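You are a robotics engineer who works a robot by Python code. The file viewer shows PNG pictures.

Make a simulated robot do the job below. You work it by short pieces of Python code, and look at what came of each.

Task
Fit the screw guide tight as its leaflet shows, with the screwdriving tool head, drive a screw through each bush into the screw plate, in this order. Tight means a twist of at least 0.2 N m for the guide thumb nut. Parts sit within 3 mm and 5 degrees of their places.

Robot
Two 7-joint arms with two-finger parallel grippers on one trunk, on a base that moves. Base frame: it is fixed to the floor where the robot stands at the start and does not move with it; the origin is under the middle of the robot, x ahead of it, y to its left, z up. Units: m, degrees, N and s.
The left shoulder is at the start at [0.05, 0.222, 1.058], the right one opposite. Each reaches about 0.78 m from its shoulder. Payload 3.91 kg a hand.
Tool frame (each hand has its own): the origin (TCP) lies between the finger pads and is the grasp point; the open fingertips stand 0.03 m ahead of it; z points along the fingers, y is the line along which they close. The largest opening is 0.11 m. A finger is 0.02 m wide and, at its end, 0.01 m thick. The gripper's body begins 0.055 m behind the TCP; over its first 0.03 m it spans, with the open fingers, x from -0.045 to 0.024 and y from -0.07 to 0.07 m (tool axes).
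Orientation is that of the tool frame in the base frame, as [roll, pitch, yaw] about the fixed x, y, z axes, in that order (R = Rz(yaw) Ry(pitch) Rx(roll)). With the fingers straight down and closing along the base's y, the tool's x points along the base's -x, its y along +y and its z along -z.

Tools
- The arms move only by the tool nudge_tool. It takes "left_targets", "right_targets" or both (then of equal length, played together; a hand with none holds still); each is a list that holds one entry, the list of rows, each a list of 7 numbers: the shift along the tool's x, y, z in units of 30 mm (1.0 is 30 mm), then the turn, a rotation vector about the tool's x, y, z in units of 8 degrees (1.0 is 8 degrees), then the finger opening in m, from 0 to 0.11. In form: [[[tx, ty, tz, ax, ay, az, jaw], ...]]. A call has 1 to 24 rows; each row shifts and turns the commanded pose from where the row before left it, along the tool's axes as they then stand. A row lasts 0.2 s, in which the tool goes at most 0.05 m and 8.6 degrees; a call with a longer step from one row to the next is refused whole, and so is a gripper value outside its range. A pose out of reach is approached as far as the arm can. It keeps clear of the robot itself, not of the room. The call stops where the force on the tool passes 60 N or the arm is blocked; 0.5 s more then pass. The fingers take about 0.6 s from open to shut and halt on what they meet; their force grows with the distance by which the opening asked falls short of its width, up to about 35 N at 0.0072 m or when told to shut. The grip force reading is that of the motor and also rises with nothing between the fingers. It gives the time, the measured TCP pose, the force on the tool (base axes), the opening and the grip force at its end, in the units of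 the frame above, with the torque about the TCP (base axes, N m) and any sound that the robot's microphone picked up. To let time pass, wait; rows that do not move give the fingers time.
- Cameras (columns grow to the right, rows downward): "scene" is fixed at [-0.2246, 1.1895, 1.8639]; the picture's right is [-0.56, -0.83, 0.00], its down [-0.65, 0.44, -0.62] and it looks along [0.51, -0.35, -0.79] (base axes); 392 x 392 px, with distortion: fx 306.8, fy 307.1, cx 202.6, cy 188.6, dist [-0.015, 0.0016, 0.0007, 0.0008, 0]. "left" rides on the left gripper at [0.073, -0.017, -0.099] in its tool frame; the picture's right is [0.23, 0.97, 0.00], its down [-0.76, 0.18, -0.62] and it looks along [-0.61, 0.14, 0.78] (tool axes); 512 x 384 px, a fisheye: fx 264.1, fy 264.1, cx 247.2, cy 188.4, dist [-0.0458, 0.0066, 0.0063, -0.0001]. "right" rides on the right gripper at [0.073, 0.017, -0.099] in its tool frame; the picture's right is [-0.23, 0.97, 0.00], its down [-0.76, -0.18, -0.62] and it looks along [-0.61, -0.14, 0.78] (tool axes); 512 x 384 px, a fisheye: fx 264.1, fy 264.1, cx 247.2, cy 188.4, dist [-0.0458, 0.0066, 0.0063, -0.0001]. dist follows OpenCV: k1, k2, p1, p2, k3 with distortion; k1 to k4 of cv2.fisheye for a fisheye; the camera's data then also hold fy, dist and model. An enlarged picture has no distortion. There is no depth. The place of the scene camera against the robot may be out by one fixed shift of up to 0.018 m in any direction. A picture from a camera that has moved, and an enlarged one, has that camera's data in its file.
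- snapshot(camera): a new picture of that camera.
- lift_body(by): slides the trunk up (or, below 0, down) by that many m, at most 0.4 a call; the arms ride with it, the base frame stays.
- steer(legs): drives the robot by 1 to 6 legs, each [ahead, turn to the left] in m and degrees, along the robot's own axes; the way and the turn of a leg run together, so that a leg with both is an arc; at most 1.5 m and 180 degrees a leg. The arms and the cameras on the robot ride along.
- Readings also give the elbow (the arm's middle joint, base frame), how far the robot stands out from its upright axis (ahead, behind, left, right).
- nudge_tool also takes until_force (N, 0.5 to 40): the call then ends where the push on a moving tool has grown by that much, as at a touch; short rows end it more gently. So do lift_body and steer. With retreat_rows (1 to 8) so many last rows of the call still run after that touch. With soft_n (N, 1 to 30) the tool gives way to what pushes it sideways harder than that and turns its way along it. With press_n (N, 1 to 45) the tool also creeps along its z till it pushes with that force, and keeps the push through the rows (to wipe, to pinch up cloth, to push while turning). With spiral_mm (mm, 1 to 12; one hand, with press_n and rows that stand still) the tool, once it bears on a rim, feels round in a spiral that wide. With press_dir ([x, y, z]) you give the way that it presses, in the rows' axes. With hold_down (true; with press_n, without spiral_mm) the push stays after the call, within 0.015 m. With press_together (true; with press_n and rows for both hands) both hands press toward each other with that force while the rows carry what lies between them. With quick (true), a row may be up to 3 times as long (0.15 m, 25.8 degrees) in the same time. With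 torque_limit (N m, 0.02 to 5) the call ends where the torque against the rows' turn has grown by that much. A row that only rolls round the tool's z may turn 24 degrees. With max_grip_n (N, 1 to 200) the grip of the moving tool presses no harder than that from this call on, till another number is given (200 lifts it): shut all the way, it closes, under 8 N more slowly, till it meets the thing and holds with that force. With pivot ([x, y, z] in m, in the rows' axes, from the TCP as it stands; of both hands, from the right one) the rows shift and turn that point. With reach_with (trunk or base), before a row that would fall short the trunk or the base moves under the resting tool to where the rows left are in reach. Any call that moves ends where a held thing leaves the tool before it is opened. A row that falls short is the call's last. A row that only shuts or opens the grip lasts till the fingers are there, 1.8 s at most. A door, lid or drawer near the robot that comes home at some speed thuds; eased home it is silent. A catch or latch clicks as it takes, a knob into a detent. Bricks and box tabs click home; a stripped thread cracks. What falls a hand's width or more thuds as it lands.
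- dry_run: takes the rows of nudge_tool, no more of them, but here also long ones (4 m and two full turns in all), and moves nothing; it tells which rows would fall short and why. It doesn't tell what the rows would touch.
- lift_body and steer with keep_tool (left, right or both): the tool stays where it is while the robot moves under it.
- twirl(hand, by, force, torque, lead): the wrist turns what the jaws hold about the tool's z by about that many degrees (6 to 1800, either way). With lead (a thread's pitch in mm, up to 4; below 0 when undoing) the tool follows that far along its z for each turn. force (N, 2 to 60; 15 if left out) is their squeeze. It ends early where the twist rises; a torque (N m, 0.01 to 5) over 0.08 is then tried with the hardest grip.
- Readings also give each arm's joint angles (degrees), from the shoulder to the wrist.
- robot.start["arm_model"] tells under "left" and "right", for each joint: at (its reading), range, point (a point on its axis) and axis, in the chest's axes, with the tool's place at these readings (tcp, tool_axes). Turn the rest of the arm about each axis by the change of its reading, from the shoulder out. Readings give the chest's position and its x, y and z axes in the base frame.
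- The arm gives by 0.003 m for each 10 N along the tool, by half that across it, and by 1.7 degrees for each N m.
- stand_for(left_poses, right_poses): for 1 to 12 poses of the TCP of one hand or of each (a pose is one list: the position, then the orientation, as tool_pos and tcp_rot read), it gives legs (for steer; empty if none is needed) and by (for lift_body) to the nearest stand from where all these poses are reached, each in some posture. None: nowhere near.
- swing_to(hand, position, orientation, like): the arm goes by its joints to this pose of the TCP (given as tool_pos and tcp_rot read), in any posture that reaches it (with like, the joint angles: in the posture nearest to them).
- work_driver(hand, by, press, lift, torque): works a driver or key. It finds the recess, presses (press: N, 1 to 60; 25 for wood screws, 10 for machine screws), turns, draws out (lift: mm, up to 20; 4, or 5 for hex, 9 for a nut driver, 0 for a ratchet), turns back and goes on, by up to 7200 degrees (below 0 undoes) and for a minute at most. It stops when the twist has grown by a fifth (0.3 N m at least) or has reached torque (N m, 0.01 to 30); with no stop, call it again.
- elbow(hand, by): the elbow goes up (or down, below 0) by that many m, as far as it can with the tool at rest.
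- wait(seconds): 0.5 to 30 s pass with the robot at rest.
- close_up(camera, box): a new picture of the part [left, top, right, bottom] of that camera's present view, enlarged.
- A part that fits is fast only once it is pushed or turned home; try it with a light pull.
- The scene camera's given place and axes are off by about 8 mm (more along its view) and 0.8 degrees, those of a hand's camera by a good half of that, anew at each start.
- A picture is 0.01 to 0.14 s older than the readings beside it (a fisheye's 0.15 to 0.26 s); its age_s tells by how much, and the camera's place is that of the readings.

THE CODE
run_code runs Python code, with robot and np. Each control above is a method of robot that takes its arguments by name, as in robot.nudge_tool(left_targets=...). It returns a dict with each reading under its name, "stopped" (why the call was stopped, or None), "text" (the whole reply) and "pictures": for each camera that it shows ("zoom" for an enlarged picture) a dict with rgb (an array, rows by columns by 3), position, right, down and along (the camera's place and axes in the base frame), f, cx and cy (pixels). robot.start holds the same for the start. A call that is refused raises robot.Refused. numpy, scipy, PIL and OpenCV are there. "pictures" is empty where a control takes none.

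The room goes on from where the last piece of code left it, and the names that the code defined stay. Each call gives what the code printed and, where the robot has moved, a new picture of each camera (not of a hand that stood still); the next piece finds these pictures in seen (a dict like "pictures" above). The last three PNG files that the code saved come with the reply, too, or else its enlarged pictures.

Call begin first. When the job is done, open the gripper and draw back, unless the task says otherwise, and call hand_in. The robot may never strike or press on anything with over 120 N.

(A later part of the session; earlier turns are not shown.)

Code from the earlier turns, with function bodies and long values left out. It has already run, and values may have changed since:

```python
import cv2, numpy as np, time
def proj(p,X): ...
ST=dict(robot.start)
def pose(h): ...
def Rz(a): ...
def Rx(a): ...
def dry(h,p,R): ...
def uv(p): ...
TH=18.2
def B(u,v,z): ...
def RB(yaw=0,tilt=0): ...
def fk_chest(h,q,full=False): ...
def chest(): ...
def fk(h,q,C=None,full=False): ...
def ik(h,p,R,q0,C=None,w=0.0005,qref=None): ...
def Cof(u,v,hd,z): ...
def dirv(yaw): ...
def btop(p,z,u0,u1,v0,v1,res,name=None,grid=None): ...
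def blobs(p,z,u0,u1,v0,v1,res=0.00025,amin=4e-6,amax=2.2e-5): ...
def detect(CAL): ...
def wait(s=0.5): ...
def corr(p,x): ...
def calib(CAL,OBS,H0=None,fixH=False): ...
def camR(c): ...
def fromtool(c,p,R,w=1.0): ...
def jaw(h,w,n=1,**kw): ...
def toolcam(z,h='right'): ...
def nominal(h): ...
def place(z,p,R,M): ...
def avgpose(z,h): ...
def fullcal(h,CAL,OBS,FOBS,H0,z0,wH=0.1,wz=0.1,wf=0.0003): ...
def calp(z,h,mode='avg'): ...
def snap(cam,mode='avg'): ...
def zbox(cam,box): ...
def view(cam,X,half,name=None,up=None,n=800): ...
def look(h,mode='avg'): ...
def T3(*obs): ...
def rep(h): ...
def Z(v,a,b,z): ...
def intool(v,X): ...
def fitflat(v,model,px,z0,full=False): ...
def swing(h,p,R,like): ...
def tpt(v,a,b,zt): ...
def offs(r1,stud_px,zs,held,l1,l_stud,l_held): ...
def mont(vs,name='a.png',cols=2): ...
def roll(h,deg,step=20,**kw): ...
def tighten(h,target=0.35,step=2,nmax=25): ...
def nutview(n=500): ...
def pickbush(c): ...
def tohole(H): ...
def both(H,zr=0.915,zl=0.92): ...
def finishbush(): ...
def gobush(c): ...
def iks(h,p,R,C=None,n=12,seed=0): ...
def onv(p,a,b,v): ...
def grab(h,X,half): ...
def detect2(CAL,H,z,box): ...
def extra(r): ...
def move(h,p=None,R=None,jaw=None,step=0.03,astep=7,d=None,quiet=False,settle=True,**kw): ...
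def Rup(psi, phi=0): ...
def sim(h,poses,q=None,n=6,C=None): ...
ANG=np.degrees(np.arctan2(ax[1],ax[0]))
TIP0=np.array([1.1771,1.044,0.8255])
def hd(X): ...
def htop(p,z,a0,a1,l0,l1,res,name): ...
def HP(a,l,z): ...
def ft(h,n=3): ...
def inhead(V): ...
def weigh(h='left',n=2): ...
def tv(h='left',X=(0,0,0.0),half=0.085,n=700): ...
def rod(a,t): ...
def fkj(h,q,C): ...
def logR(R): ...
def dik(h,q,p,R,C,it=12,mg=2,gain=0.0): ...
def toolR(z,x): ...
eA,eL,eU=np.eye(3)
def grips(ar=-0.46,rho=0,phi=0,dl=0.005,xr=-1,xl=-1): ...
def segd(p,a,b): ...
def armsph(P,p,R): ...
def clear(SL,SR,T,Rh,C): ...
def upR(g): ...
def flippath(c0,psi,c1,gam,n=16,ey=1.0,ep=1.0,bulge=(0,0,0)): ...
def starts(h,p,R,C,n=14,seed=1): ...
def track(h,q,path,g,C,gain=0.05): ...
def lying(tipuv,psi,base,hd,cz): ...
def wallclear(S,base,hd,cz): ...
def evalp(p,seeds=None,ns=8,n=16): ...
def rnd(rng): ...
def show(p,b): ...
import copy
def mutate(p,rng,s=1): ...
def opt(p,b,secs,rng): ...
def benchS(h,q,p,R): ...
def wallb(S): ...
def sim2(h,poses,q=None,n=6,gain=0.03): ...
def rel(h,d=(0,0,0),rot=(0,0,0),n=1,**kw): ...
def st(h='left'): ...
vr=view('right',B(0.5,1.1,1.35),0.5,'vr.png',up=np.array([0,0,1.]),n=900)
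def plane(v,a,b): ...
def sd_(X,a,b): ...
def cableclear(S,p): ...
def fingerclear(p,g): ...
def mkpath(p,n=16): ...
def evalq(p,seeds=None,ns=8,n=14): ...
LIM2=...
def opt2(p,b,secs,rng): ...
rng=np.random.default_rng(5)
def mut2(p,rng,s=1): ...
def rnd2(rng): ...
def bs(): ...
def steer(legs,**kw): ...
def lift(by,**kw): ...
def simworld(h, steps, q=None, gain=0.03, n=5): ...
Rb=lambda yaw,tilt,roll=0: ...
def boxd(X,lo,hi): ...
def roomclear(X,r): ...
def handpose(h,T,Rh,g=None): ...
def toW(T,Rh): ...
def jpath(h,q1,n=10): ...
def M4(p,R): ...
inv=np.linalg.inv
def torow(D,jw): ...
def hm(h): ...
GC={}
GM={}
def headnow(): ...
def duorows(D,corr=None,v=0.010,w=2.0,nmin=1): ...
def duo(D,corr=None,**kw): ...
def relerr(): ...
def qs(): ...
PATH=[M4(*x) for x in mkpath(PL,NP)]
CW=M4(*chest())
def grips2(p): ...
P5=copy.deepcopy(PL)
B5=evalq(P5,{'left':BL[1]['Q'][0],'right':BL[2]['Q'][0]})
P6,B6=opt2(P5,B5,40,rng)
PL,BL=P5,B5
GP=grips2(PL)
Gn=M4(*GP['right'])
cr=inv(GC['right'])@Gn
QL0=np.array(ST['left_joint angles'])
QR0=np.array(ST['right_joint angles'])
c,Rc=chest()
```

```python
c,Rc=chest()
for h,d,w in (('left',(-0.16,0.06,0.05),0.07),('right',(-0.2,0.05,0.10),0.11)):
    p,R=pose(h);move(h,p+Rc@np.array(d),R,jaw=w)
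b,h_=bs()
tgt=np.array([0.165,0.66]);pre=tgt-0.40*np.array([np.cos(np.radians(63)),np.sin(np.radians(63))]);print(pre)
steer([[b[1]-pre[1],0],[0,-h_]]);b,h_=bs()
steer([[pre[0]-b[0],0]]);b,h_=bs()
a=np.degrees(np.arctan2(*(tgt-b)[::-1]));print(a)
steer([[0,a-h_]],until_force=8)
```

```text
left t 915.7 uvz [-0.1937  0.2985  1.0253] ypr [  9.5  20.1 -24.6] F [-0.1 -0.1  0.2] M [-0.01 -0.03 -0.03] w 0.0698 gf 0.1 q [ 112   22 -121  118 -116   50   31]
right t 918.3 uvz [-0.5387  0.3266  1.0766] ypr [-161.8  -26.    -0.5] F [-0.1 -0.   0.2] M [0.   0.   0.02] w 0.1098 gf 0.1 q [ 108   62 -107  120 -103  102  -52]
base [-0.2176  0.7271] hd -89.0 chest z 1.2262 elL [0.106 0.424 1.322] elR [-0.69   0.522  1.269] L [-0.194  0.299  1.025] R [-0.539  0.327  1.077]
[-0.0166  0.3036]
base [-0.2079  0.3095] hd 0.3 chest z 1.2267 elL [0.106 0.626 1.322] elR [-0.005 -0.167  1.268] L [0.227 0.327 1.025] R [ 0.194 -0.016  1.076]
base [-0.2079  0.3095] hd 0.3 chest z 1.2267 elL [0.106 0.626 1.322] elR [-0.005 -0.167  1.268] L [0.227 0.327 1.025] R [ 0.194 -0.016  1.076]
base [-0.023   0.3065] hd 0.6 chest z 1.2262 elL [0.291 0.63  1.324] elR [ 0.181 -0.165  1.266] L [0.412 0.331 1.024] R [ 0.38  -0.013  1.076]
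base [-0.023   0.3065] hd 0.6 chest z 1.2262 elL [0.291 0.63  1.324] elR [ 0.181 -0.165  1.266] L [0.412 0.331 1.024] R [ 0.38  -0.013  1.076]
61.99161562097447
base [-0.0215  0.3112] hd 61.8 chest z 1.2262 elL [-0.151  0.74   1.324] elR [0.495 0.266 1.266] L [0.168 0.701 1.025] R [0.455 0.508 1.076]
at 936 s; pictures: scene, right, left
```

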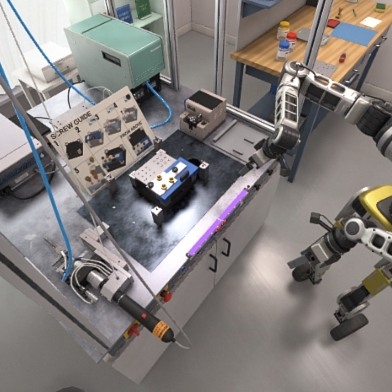

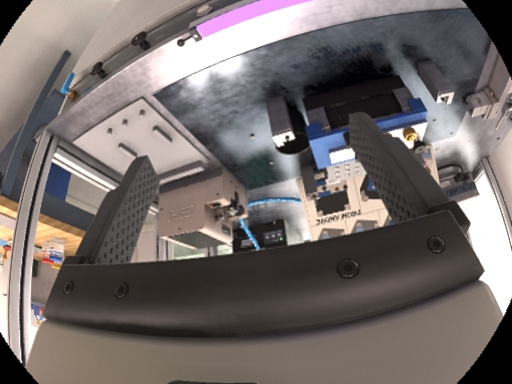

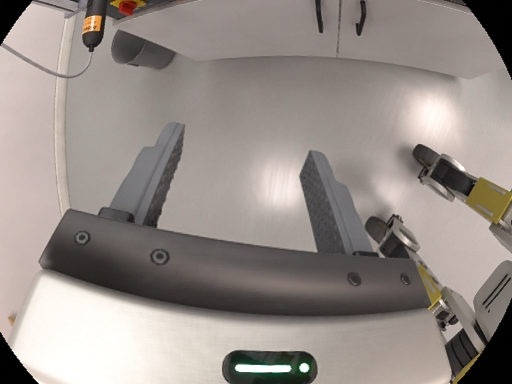

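```python
c,Rc=chest();p,R=pose('left');p1=p+Rc@np.array([-0.04,-0.11,0.06])
sim2('left',[(p1,R)]);print(dry('left',p1,R))
move('left',p1,R);b,h_=bs()
steer([[0.30,0]],until_force=6)
```

```text
[ 116.    4. -108.  109. -103.   60.   36.] elbow [-0.067  0.699  1.351] wall 0.570 err 0.0000
every row is in reach
left t 937.5 uvz [0.2435 0.6113 1.0846] ypr [160.4  20.2 -24.7] F [0.3 0.1 0. ] M [-0.03 -0.01  0.02] w 0.0698 gf 0.1 q [ 116    4 -108  110 -104   60   36]
base [-0.0215  0.3112] hd 61.8 chest z 1.2263 elL [-0.067  0.699  1.353] elR [0.496 0.262 1.267] L [0.244 0.611 1.085] R [0.455 0.508 1.076]
base [0.1204 0.5762] hd 61.9 chest z 1.2272 elL [0.077 0.962 1.351] elR [0.635 0.528 1.266] L [0.387 0.878 1.084] R [0.597 0.774 1.076]
at 944 s; pictures: scene, right, left
```

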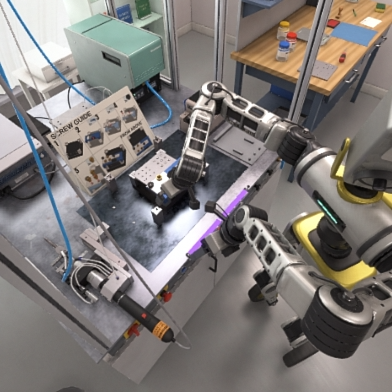

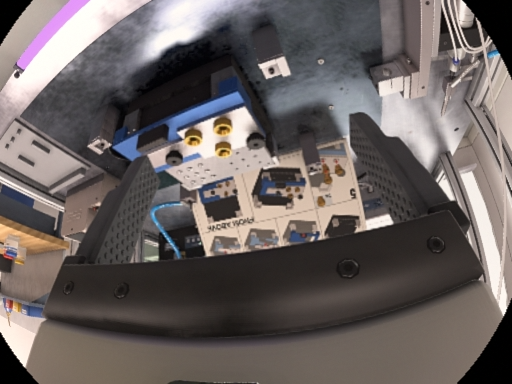

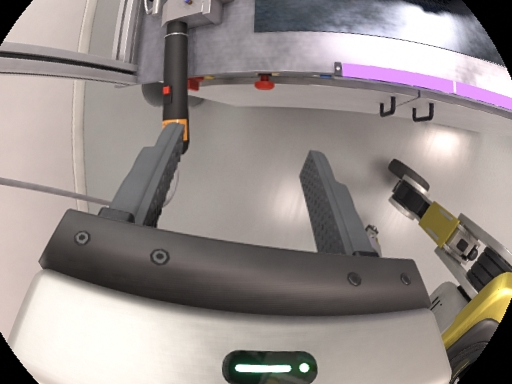

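```python
steer([[0.09,0]],until_force=6)
move('right',B(0.66,0.92,1.14),Rz(TH)@Rb(0,15))
lift(1.085-ST['chest position'][2],until_force=6);wait();bs();print(qs())
```

```text
base [0.1642 0.6602] hd 61.9 chest z 1.2273 elL [0.119 1.045 1.353] elR [0.677 0.607 1.266] L [0.429 0.957 1.084] R [0.641 0.853 1.076]
right t 948.2 uvz [0.661  0.9192 1.1391] ypr [ -0.1 -14.7   0. ] F [-0.2 -0.1 -0.3] M [ 0.    0.   -0.01] w 0.1098 gf 0.1 q [110  55 -99 100 -92 100 -76]
base [0.1642 0.6601] hd 61.9 chest z 1.0859 elL [0.12  1.042 1.209] elR [0.669 0.642 1.15 ] L [0.429 0.958 0.942] R [0.661 0.919 0.998]
L[ 116    4 -108  110 -104   60   36] R[ 111   55 -100  100  -92   99  -76]
at 958 s; pictures: scene, right, left
```

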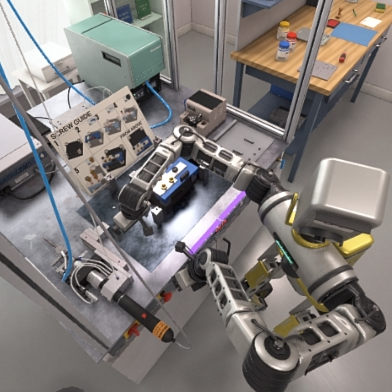

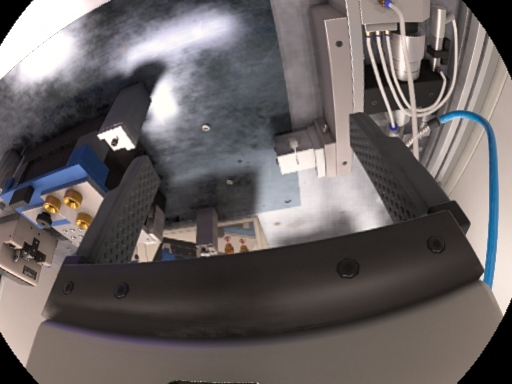

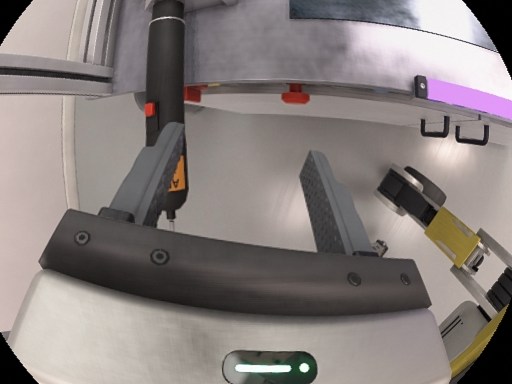

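```python
HOME_ANG,HOME_TIP=ANG,TIP0.copy();print(HOME_ANG,HOME_TIP)
move('right',B(0.80,0.94,0.96),Rz(TH)@Rb(0,10));wait(0.5);snap('right','tool')
fa=view('right',B(0.86,1.03,0.83),0.13,'fa.png',n=1100)
move('right',B(0.86,0.98,0.95),Rz(TH)@Rb(0,20));wait(0.5);snap('right','tool')
fb=view('right',B(0.88,1.04,0.83),0.13,'fb.png',n=1100)
```

```text
-10.70079498103404 [1.1771 1.044  0.8255]
right t 960.2 uvz [0.8002 0.9407 0.9623] ypr [  0.4 -10.5   0. ] F [0.2 0.1 0.4] M [-0.    0.03  0.  ] w 0.1098 gf 0.1 q [ 103   50 -100   63  -93   91 -106]
right t 962.2 uvz [0.861  0.9807 0.9504] ypr [ -0.3 -19.5   0.2] F [ 0.  -0.1 -0.1] M [-0.03  0.02  0.  ] w 0.1098 gf 0.0 q [  98   37 -101   37  -98   82 -118]
at 963 s; pictures: scene, right, fa.png, fb.png
```

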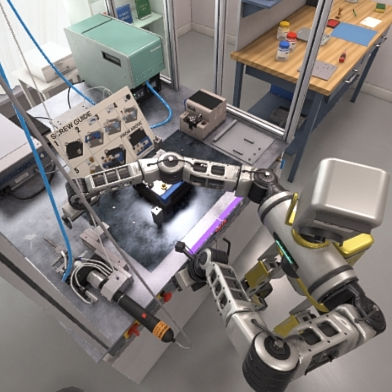

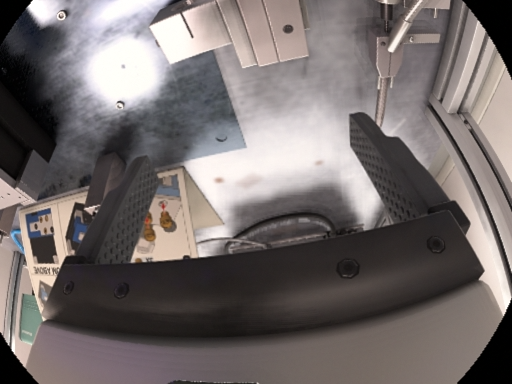

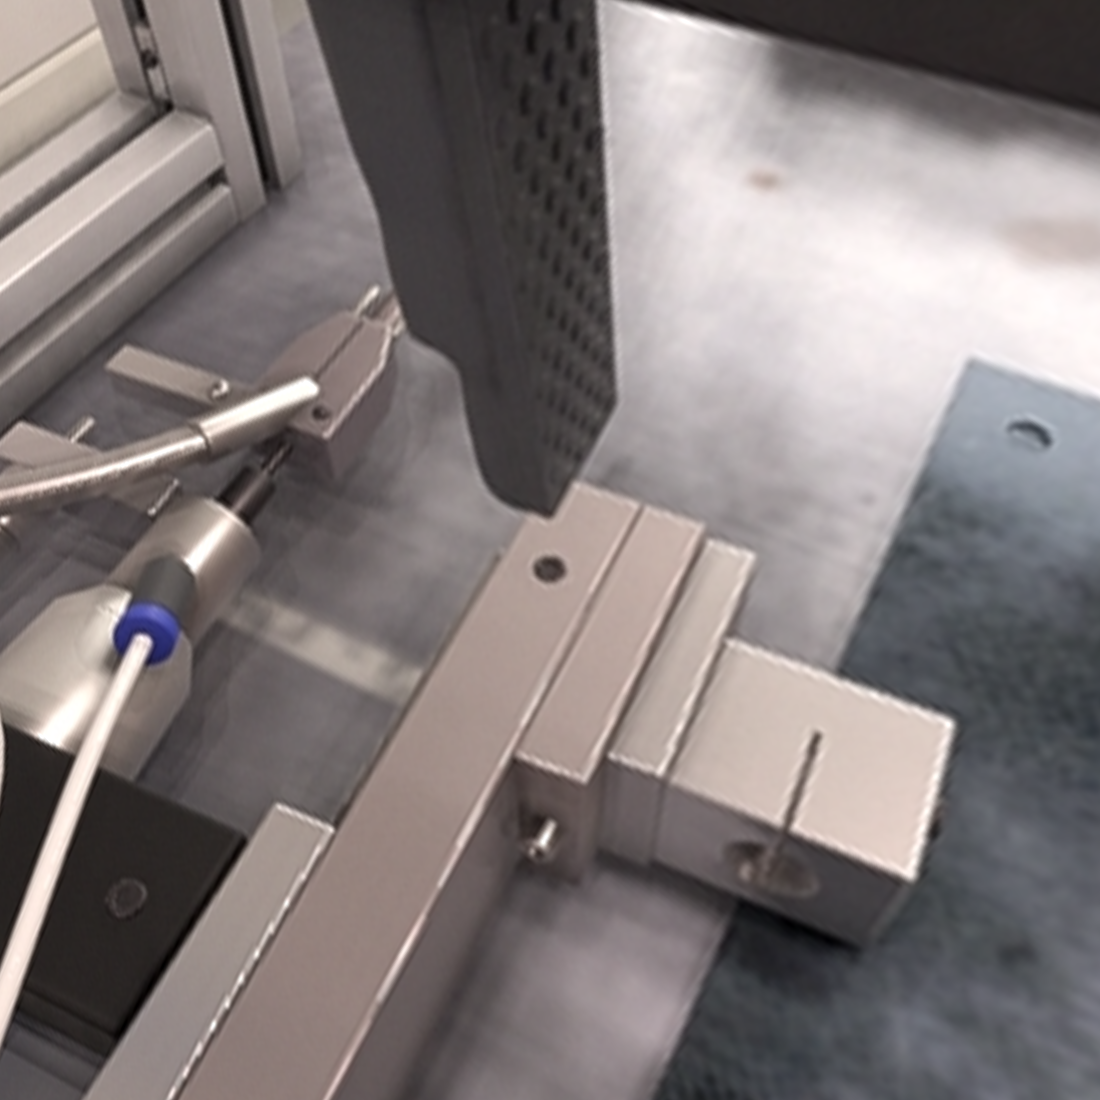

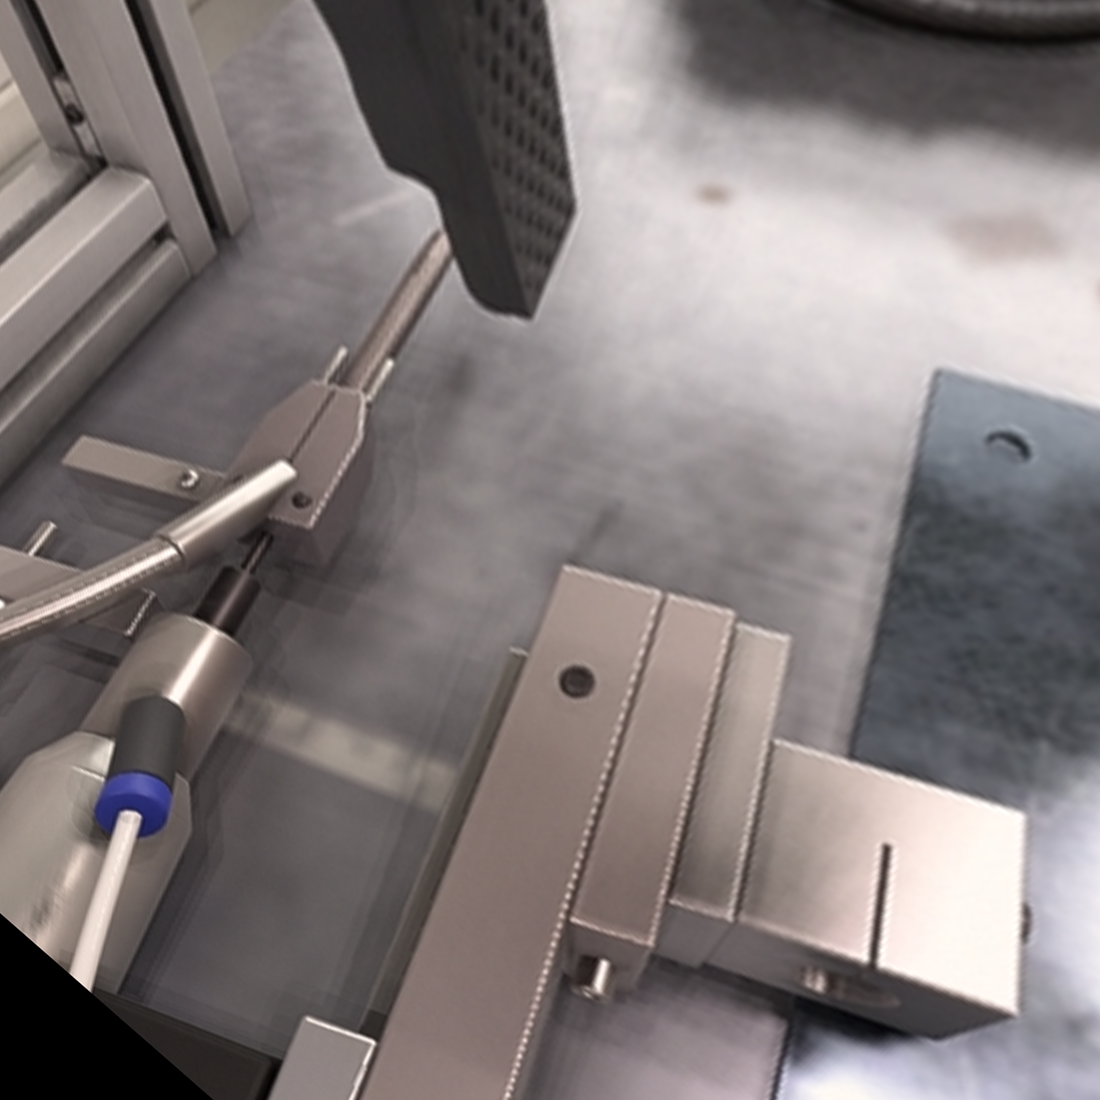

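```python
move('right',B(0.81,1.05,0.95),Rz(TH)@Rb(-15,12),step=0.02,until_force=4);wait(0.5);snap('right','tool')
fc=view('right',B(0.88,1.04,0.83),0.13,'fc.png',n=1100)
```

```text
NOTE ['right hand out of reach, approached as far as the arm can: row 3 (row 3: the arm is stretched; short by 0.005 m and 1.0 degrees)'] F [-0.8 -1.   0.1] pos [0.8332 1.0164 0.9468]
right t 965.6 uvz [0.833  1.0168 0.9468] ypr [ -8.4 -15.8   0.4] F [0.  0.1 0.1] M [-0.02  0.01 -0.02] w 0.1098 gf 0.0 q [  95   20  -99   10  -95   85 -120]
  miss 0.0405
at 966 s; pictures: scene, right, fc.png
```

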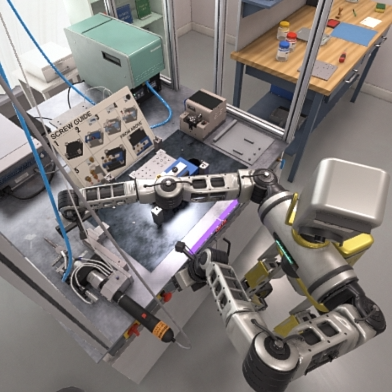

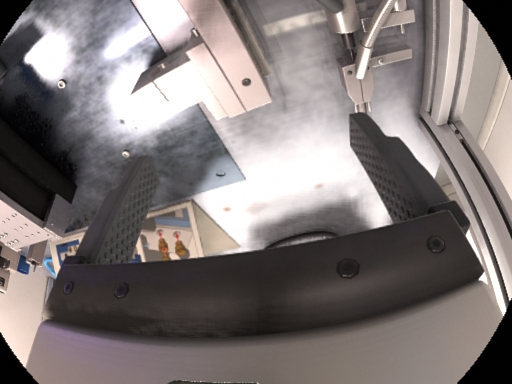

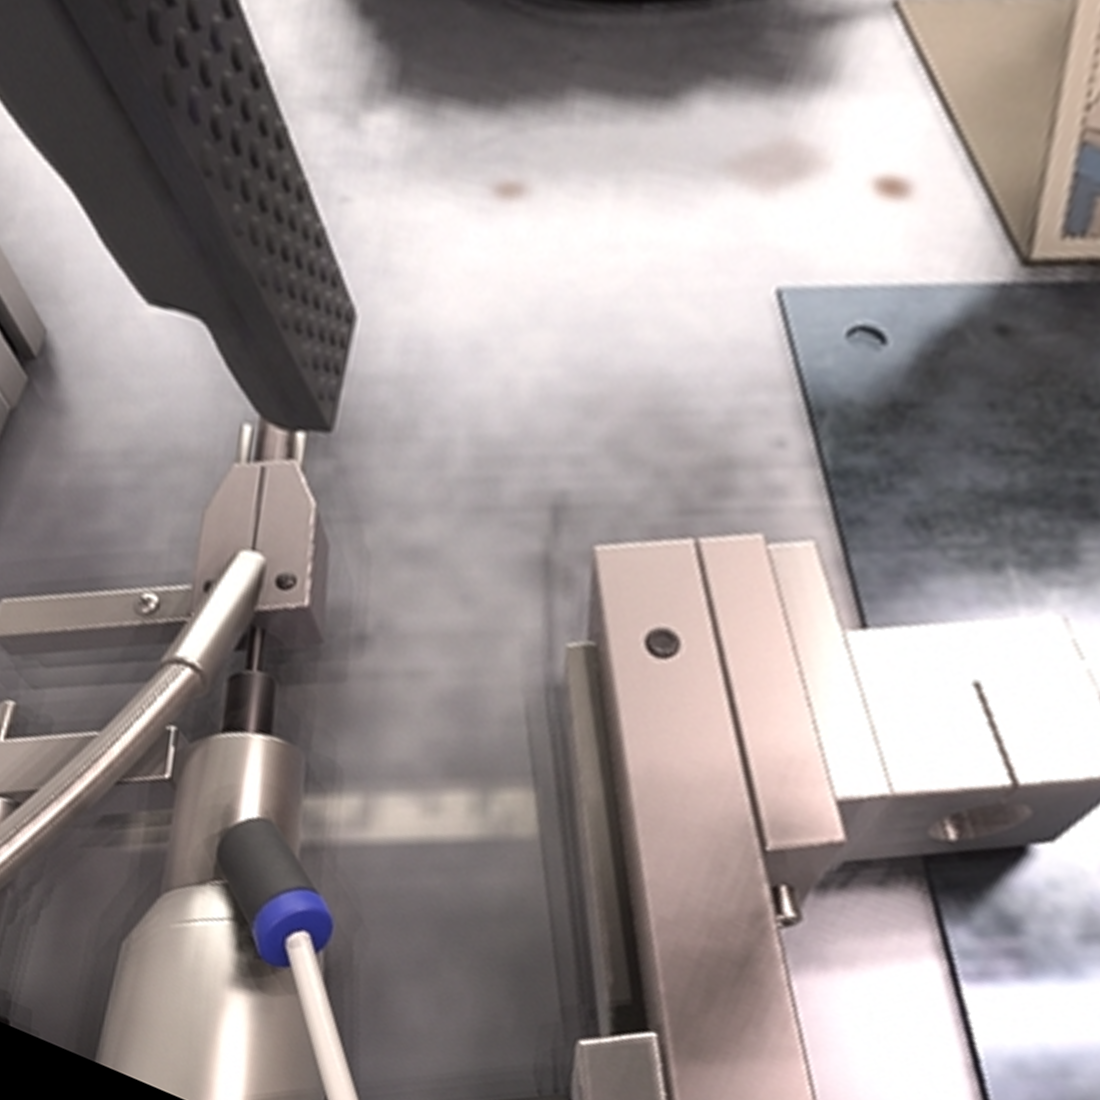

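```python
FE={'bar_in':((578,482),(565,565),(596,547)),'l1_out':((703,522),(735,609),(764,534)),'l2_out':((753,552),(791,637),(815,542)),'mnt_in':((727,640),(773,739),(846,630)),'mnt_out':((955,719),(1025,813),(1063,615)),'rail':((500,553),(512,649),(567,645)),'screw':((549,570),(576,681),(662,643)),'nscrew':((321,412),(302,499),(286,581)),'ncorner':((391,330),(365,394),(298,462)),'plate':((276,804),(308,1017),(578,1041)),'elb':((143,636),(132,808),(296,932)),'l1_rear':((586,781),(652,947),(846,842)),'mat':((972,358),(935,370),(779,289))}
FX={}
for k,v in FE.items():
    o=T3(*[(w,*x) for w,x in zip((fa,fb,fc),v)]);FX[k]=o;print(k,o)
move('right',B(0.76,0.95,0.96),Rz(TH)@Rb(0,10))
```

```text
bar_in (array([0.8707, 1.0303, 0.8431]), [1.9, 2.3, 0.3])
l1_out (array([0.8655, 0.9956, 0.8539]), [0.3, 0.5, 0.2])
l2_out (array([0.866 , 0.9837, 0.8498]), [0.4, 0.7, 0.3])
mnt_in (array([0.8454, 0.981 , 0.8466]), [0.5, 0.1, 0.6])
mnt_out (array([0.849 , 0.9347, 0.8454]), [0.2, 0.3, 0.2])
rail (array([0.8497, 1.037 , 0.8364]), [0.3, 0.4, 0.5])
screw (array([0.8403, 1.0193, 0.8526]), [0.5, 0.3, 0.5])
nscrew (array([0.8682, 1.099 , 0.8363]), [0.6, 0.6, 0.4])
ncorner (array([0.9038, 1.1009, 0.8355]), [0.7, 0.4, 0.5])
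plate (array([0.7715, 1.0388, 0.8511]), [0.6, 0.7, 0.5])
elb (array([0.7891, 1.0843, 0.8506]), [0.7, 0.4, 0.4])
l1_rear (array([0.801 , 0.9914, 0.8517]), [0.2, 0.4, 0.3])
mat (array([1.0036, 0.9592, 0.8033]), [0.5, 0.9, 0.5])
right t 968.4 uvz [0.7584 0.9501 0.9586] ypr [-0.  -9.8 -0.1] F [0.3 0.1 0. ] M [-0.   -0.04  0.  ] w 0.1098 gf 0.0 q [ 104   50 -101   72  -92   91  -98]
at 969 s; pictures: scene, right
```

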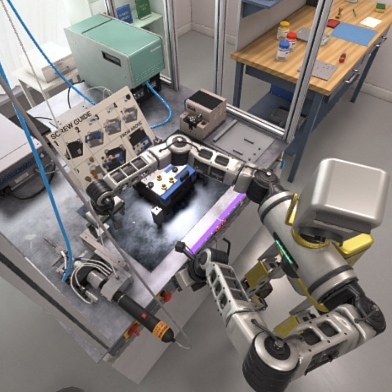

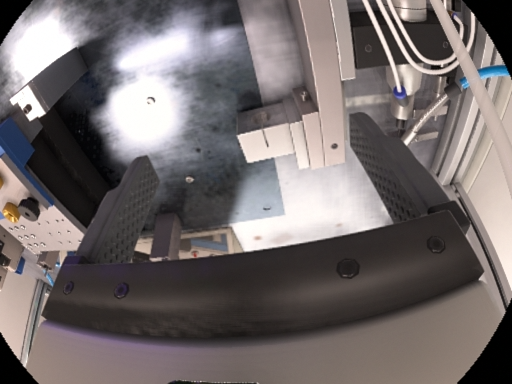

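```python
ANG=3.7;TIP0=np.array([0.978,1.111,0.8255])
move('right',B(0.60,0.95,0.96),Rz(TH)@Rb(3,0),step=0.03)
move('right',B(0.595,1.065,0.93),Rz(TH)@Rb(3,0),step=0.02,until_force=4);wait(0.5);snap('right','tool')
ga=view('right',B(0.63,1.065,0.85),0.09,'ga.png',n=900)
htop(ga['z'],0.8515,-0.42,-0.28,-0.12,0.06,0.0002,'gt.png');bs()
```

```text
right t 972.1 uvz [0.6062 0.9475 0.9577] ypr [ 1.8  1.5 -0.5] F [10.1  1.4 -1.1] M [-0.27  0.93 -0.56] w 0.1097 gf 0.0 q [104  51 -97  95 -79  93 -76]
  miss 0.0070
NOTE ["stopped in row 2 (right hand): the force on the tool changed by as much as was asked; the commanded pose now lies on the row's line, as far along as the tool got"] F [7.5 0.4 1.9] pos [0.6058 0.9579 0.9572]
right t 973.9 uvz [0.6061 0.9575 0.9574] ypr [ 0.8  3.  -0.1] F [8.3 0.1 1.3] M [-0.01  0.81 -0.43] w 0.1093 gf 0.0 q [103  49 -97  92 -78  92 -76]
base [0.1642 0.6601] hd 61.9 chest z 1.0847 elL [0.118 1.042 1.209] elR [0.667 0.671 1.13 ] L [0.429 0.957 0.942] R [0.606 0.958 0.957]
at 974 s; pictures: scene, right, ga.png, gt.png
```

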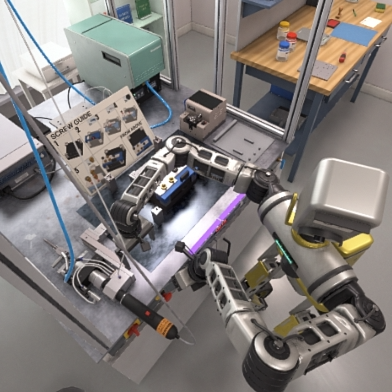

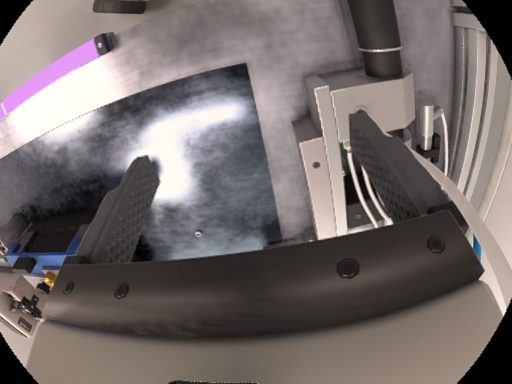

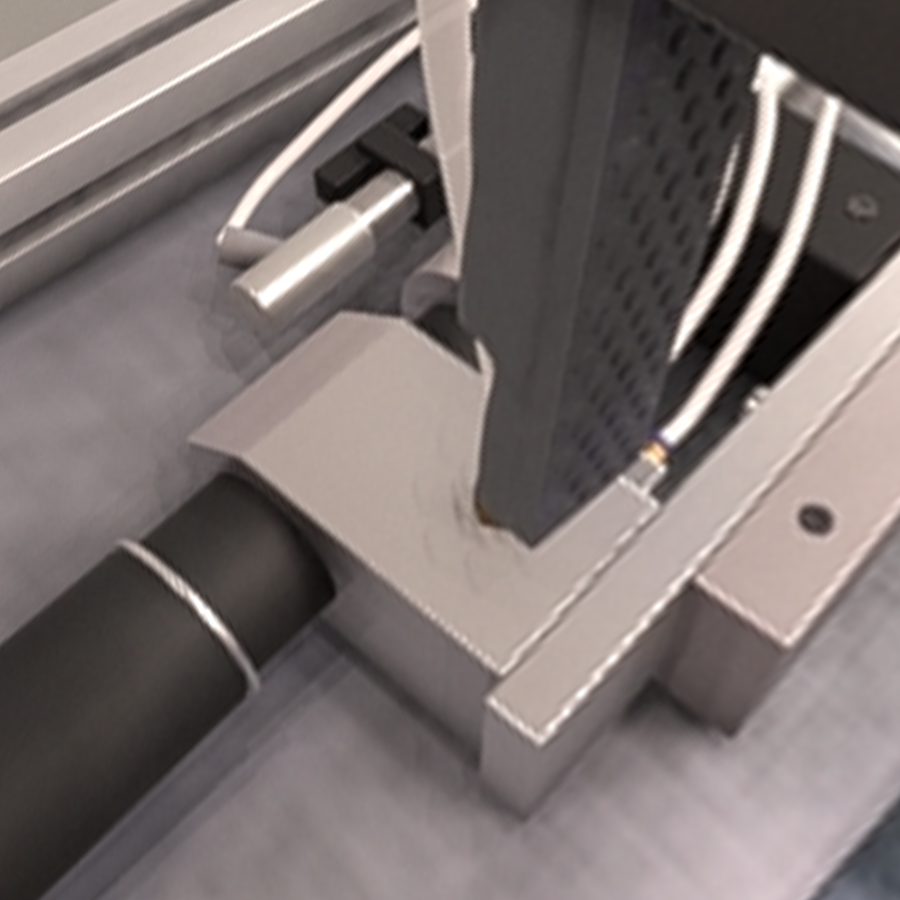

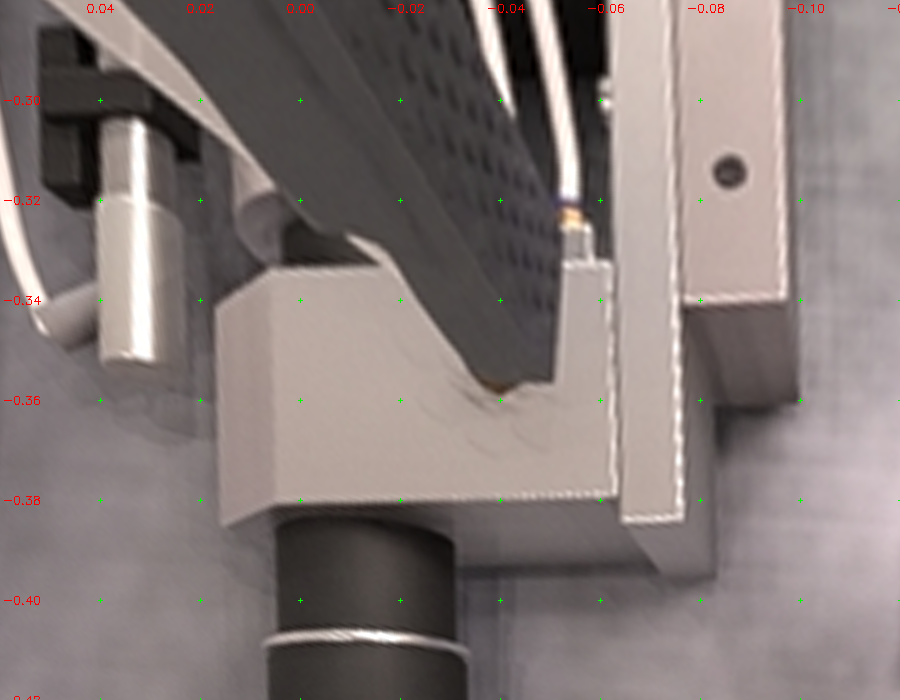

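```python
move('right',d=(0.035,0,0),step=0.012);rep('left')
def handS(h,p=None,R=None,q=None):
    if p is None: p,R=pose(h)
    if q is None: q=ST[h+'_joint angles']
    x,Rr,P,J=fkj(h,np.array(q,float),chest());S=armsph(P,p,R)
    X=np.vstack([S[0],p+R@[0,0.045,0],p+R@[0,-0.045,0],p+R@[0.095,0,-0.11]]);r=np.concatenate([S[1],[0.035,0.035,0.03]]);return X,r
def armarm(a,b): 
    d=np.linalg.norm(a[0][:,None]-b[0][None],axis=2)-a[1][:,None]-b[1][None];return round(d.min(),3),np.unravel_index(d.argmin(),d.shape)
print(armarm(handS('left'),handS('right')))
print(uv(pose('left')[0]+pose('left')[1]@[0.073,-0.017,-0.099]),uv(pose('right')[0]+pose('right')[1]@[0.073,0.017,-0.099]))
```

```text
right t 975.9 uvz [0.6382 0.9591 0.9596] ypr [ 1.7  1.9 -0. ] F [ 1.7 -0.1  0.5] M [ 0.02  0.2  -0.13] w 0.1096 gf 0.1 q [103  50 -97  87 -80  94 -83]
left t 975.9 uvz [0.4288 0.9572 0.9425] ypr [160.3  20.2 -24.7] F [-0.1 -0.2  0.3] M [ 0.01 -0.    0.01] w 0.0698 gf 0.1 q [ 116    4 -108  110 -104   60   36]
(np.float64(0.042), (np.int64(14), np.int64(14)))
[0.453  0.9209 1.0588] [0.568 0.974 1.061]
at 976 s; pictures: scene, right
```

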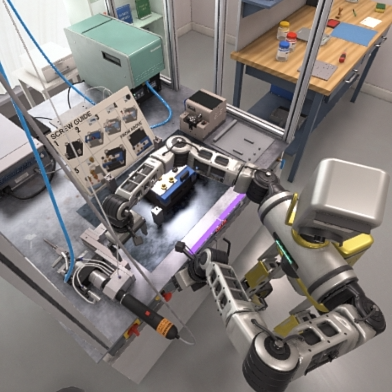

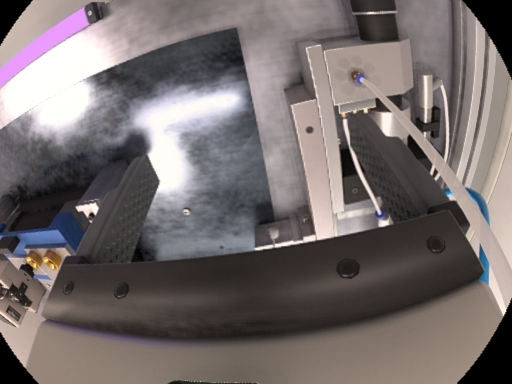

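```python
move('right',d=(0.05,-0.03,0),step=0.015);move('right',d=(0.0,-0.03,0.03),step=0.015);wait(1)
snap('right','tool');snap('left','tool');snap('scene')
wa=view('scene',B(0.75,1.03,1.15),0.4,'wa.png',n=900)
wb=view('right',B(0.68,1.05,0.95),0.16,'wb.png',up=np.array([0,0,1.]),n=900)
```

```text
right t 977.6 uvz [0.6864 0.9291 0.9606] ypr [ 1.8  1.6 -0.1] F [-0.   0.2 -0.3] M [ 0.01 -0.    0.02] w 0.1096 gf 0.1 q [103  56 -96  85 -82  95 -91]
right t 979.1 uvz [0.6871 0.8971 0.9892] ypr [ 1.8  1.5 -0.1] F [0.1 0.1 0. ] M [-0.01 -0.05 -0.01] w 0.1096 gf 0.1 q [106  61 -95  90 -80 100 -91]
at 982 s; pictures: scene, right, wa.png, wb.png
```

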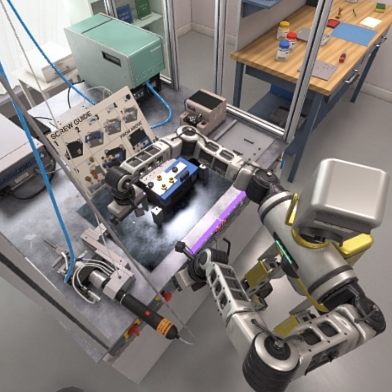

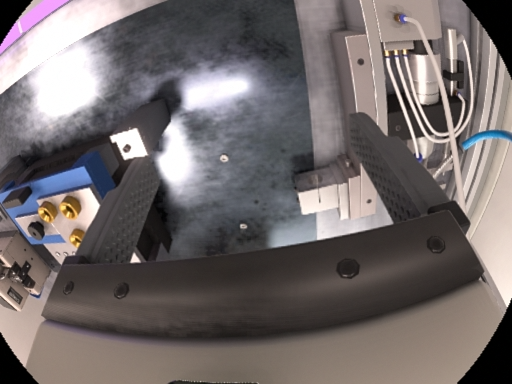

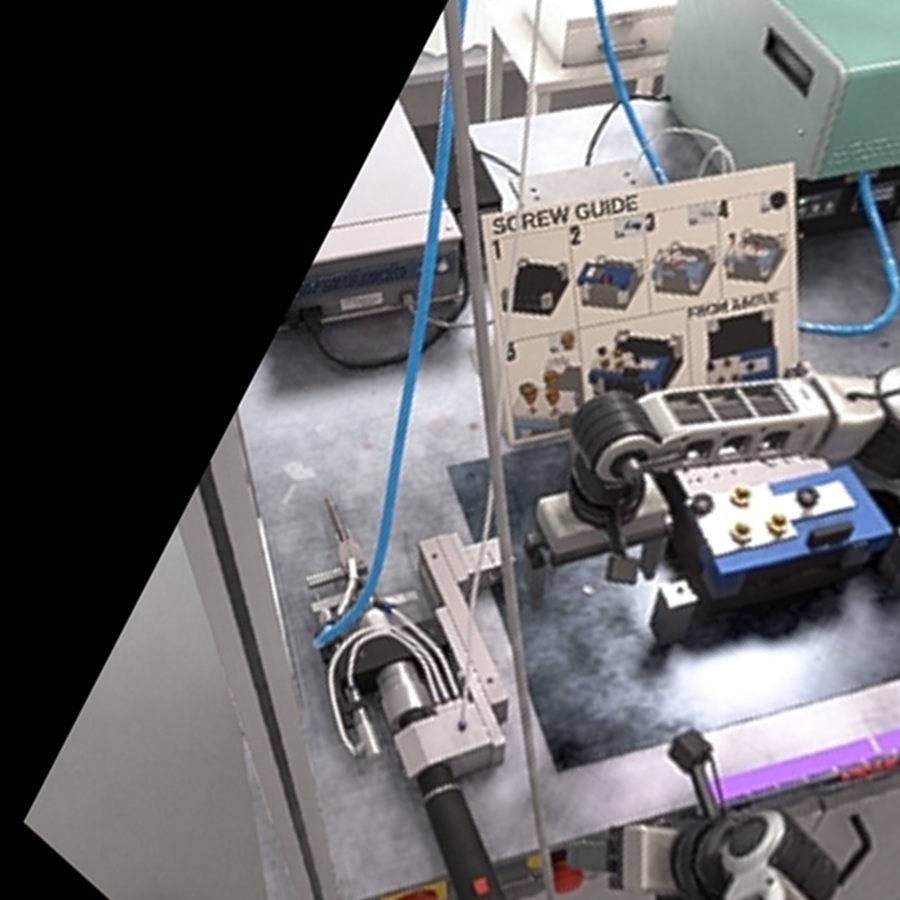

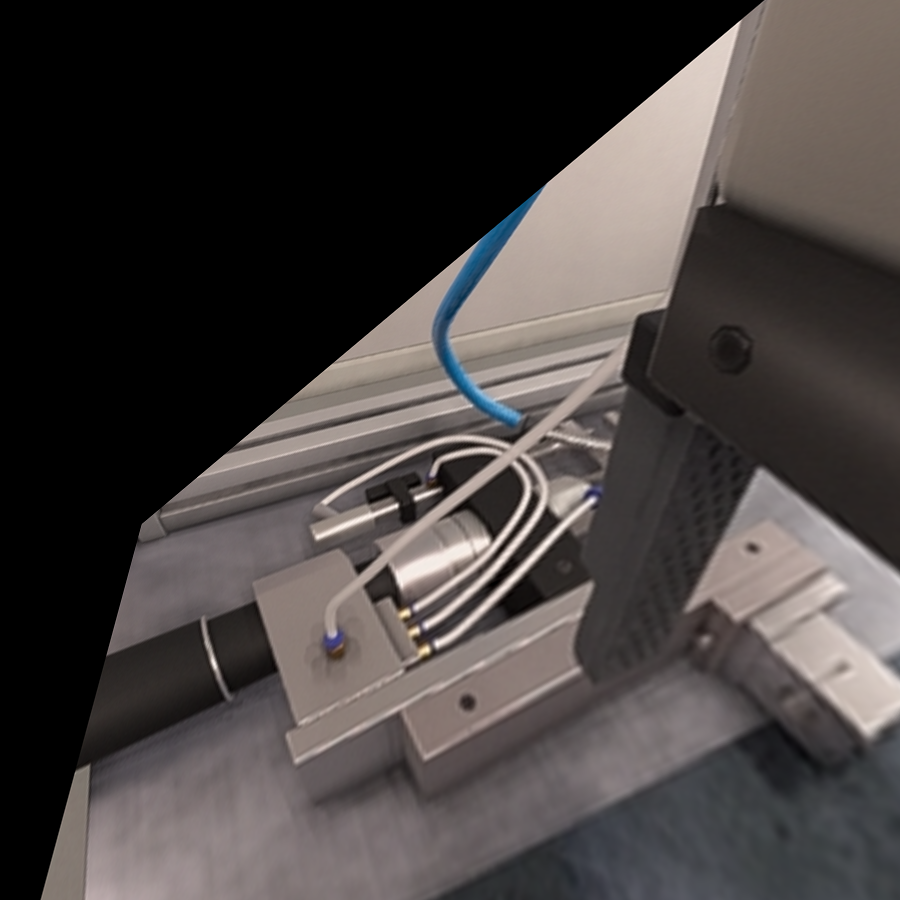

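```python
def rayv(v,q):
    d=np.array(v['along'])+np.array(v['right'])*(q[0]-v['cx'])/v['f']+np.array(v['down'])*(q[1]-v['cy'])/v['f'];return np.array(v['position']),d/np.linalg.norm(d)
n2,c2_=plane(wa,(468,680),(496,480))
for q in((345,597),(430,525),(520,448),(580,390),(622,350)):
    o,d=rayv(wb,q);X=o+d*(c2_-n2@o)/(n2@d);print(uv(X),proj(wa,[X]).round(0))
print('fitting',T3((wa,462,724),(wb,334,638)))
n3,c3=plane(wa,(496,480),(540,0));n3b=uv(n3);print(n3b,c3)
# older right-camera picture of the upper part
n4,c4=plane(vr,(690,660),(750,500))
for z in (1.0,1.2,1.5,1.84):
    print(uv(np.linalg.solve(np.array([n3,n4,[0,0,1]]),[c3,c4,z])))
n5,c5=plane(wa,(385,520),(460,0));n6,c6=plane(vr,(660,750),(865,160))
for z in (1.0,1.2,1.5,1.84):
    print('blue',uv(np.linalg.solve(np.array([n5,n6,[0,0,1]]),[c5,c6,z])))
```

```text
[0.6336 1.0482 0.8886] [[464. 708.]]
[0.6649 1.0316 0.9358] [[472. 653.]]
[0.6892 1.0186 0.9728] [[478. 610.]]
[0.7016 1.0118 0.9946] [[481. 586.]]
[0.7091 1.0077 1.0074] [[483. 571.]]
fitting (array([0.6275, 1.0503, 0.8622]), [2.4, 2.4])
[-0.3702 -0.9286 -0.0246] -1.2187903044055506
[0.677  1.0161 1.    ]
[0.7507 0.9814 1.2   ]
[0.8612 0.9295 1.5   ]
[0.9865 0.8705 1.84  ]
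blue [0.7397 1.1064 1.    ]
blue [0.7976 1.0566 1.2   ]
blue [0.8843 0.982  1.5   ]
blue [0.9827 0.8974 1.84  ]
at 982 s; pictures: none, as the robot has not moved
```

```python
p,R=pose('left');p1=p+B(-0.07,-0.03,0.03)
q1=sim2('left',[(p1,R)]);print(dry('left',p1,R))
for X in((0.60,0.89,0.97),(0.595,1.06,0.93),(0.56,1.096,0.84)):
    q2=dik('right',np.array(ST['right_joint angles'],float),B(*X),Rz(TH)@Rb(0,0),chest(),it=40)[0]
    print(armarm(handS('left',p1,R,q1),handS('right',B(*X),Rz(TH)@Rb(0,0),q2)))
move('left',p1,R,until_force=4)
move('right',B(0.60,0.89,0.97),Rz(TH)@Rb(3,0),step=0.02,until_force=4)
move('right',B(0.595,1.063,0.93),Rz(TH)@Rb(3,0),step=0.02,until_force=4);wait(0.5);snap('right','tool')
ga=view('right',B(0.63,1.065,0.85),0.09,'ga.png',n=900)
htop(ga['z'],0.8515,-0.42,-0.28,-0.12,0.06,0.0002,'gt.png');bs()
```

```text
[ 123.   12. -104.  127. -101.   64.   43.] elbow [0.072 1.047 1.239] wall 0.218 err 0.0003
every row is in reach
(np.float64(0.053), (np.int64(14), np.int64(14)))
(np.float64(0.103), (np.int64(13), np.int64(14)))
(np.float64(0.089), (np.int64(14), np.int64(1)))
left t 985.8 uvz [0.3619 0.9277 0.9709] ypr [160.3  20.2 -24.7] F [-0.3 -0.1  0.4] M [0.03 0.01 0.01] w 0.0698 gf 0.0 q [ 122   12 -104  127 -101   64   44]
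right t 990.3 uvz [0.6015 0.8918 0.9703] ypr [ 3.   0.1 -0.1] F [-0.1 -0.4 -0.2] M [ 0.01  0.01 -0.01] w 0.1096 gf 0.0 q [107  61 -96 108 -79  96 -74]
right t 998.2 uvz [0.5942 1.0614 0.9293] ypr [ 3.  -0.1 -0.1] F [ 0.1 -0.1  0. ] M [-0.01 -0.01  0.01] w 0.1096 gf 0.1 q [ 97  28 -97  66 -83  89 -84]
base [0.1642 0.6601] hd 61.9 chest z 1.0874 elL [0.074 1.046 1.241] elR [0.619 0.774 1.12 ] L [0.362 0.928 0.971] R [0.594 1.061 0.929]
at 999 s; pictures: scene, right, left, ga.png, gt.png
```

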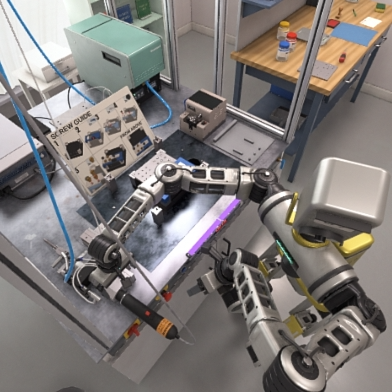

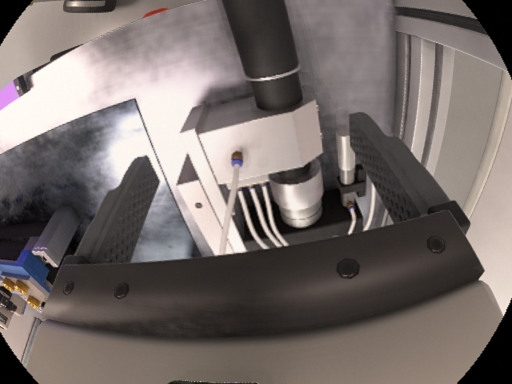

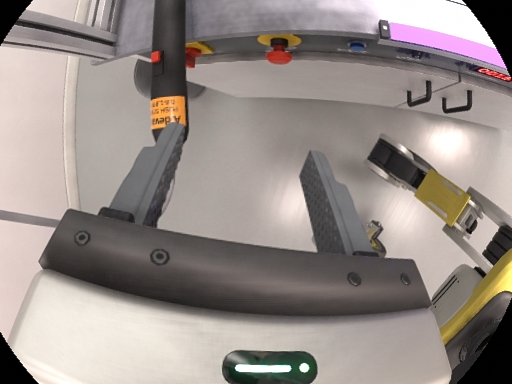

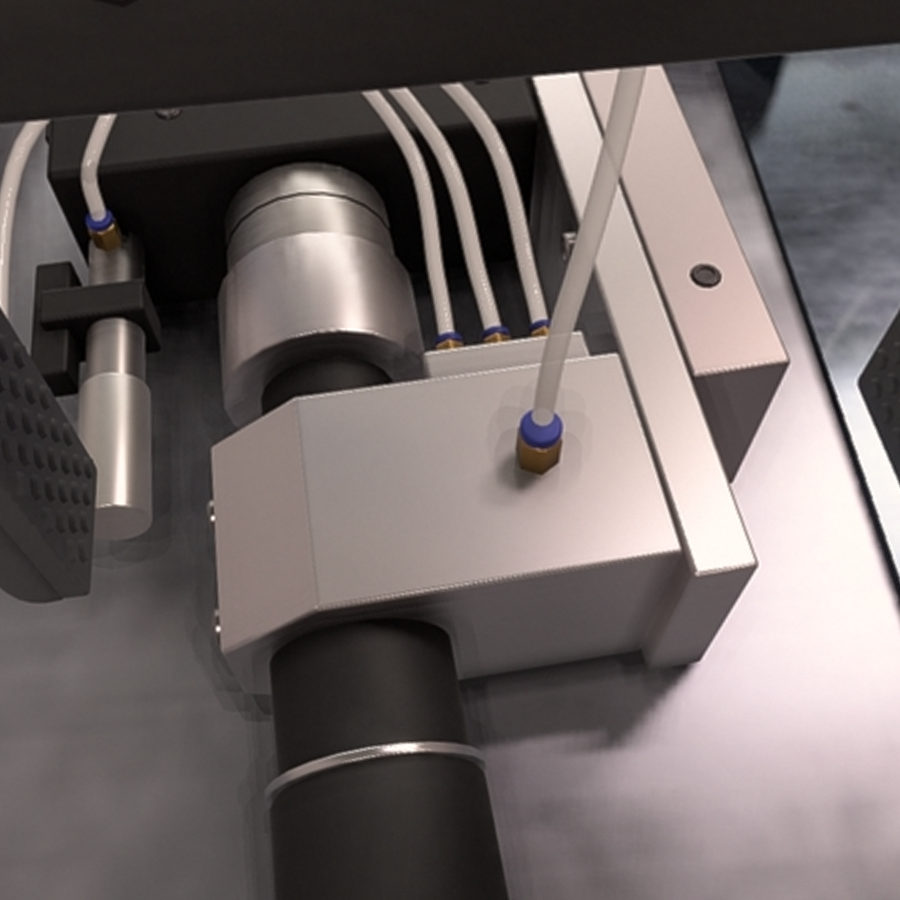

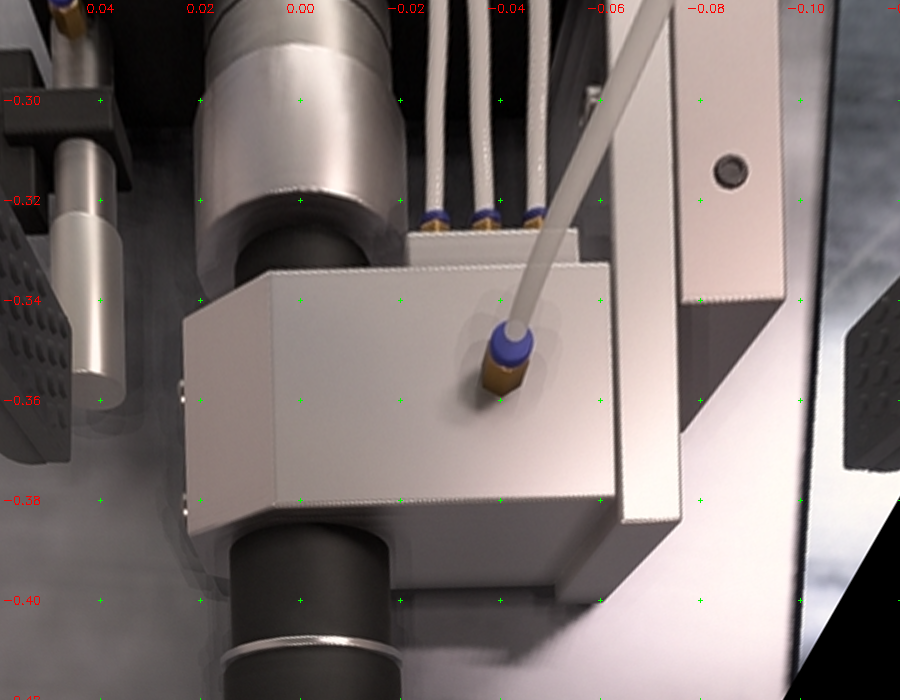

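```python
Pc=Rz(ANG)@np.array([-0.384,-0.076,0])+TIP0;ANG=4.7;TIP0=Pc-Rz(ANG)@np.array([-0.384,-0.072,0]);print(TIP0)
Rg=Rz(TH)@Rb(ANG,0)
move('right',HP(-0.359,-0.0215,0.892),Rg,step=0.012,until_force=4)
snap('right','tool');ga=view('right',HP(-0.36,-0.02,0.85),0.09,'ga.png',n=800)
print(hd(uv(pose('right')[0])))
r=move('right',HP(-0.359,-0.0215,0.838),Rg,step=0.008,until_force=4);print(hd(uv(pose('right')[0])))
```

```text
[0.9765 1.1136 0.8255]
right t 1001.5 uvz [0.6221 1.0613 0.8926] ypr [ 4.6 -0.2 -0. ] F [ 0.4 -0.3  0.3] M [0.02 0.   0.  ] w 0.1096 gf 0.1 q [ 94  29 -98  62 -84  86 -90]
[-0.3575 -0.0231  0.0671]
right t 1004.6 uvz [0.6207 1.0625 0.8369] ypr [4.7 0.  0.2] F [-0.1  0.1  1.6] M [-0.07 -0.05  0.  ] w 0.1096 gf 0.0 q [ 88  28 -99  60 -86  80 -91]
[-0.3588 -0.0218  0.0114]
at 1005 s; pictures: scene, right, ga.png
```

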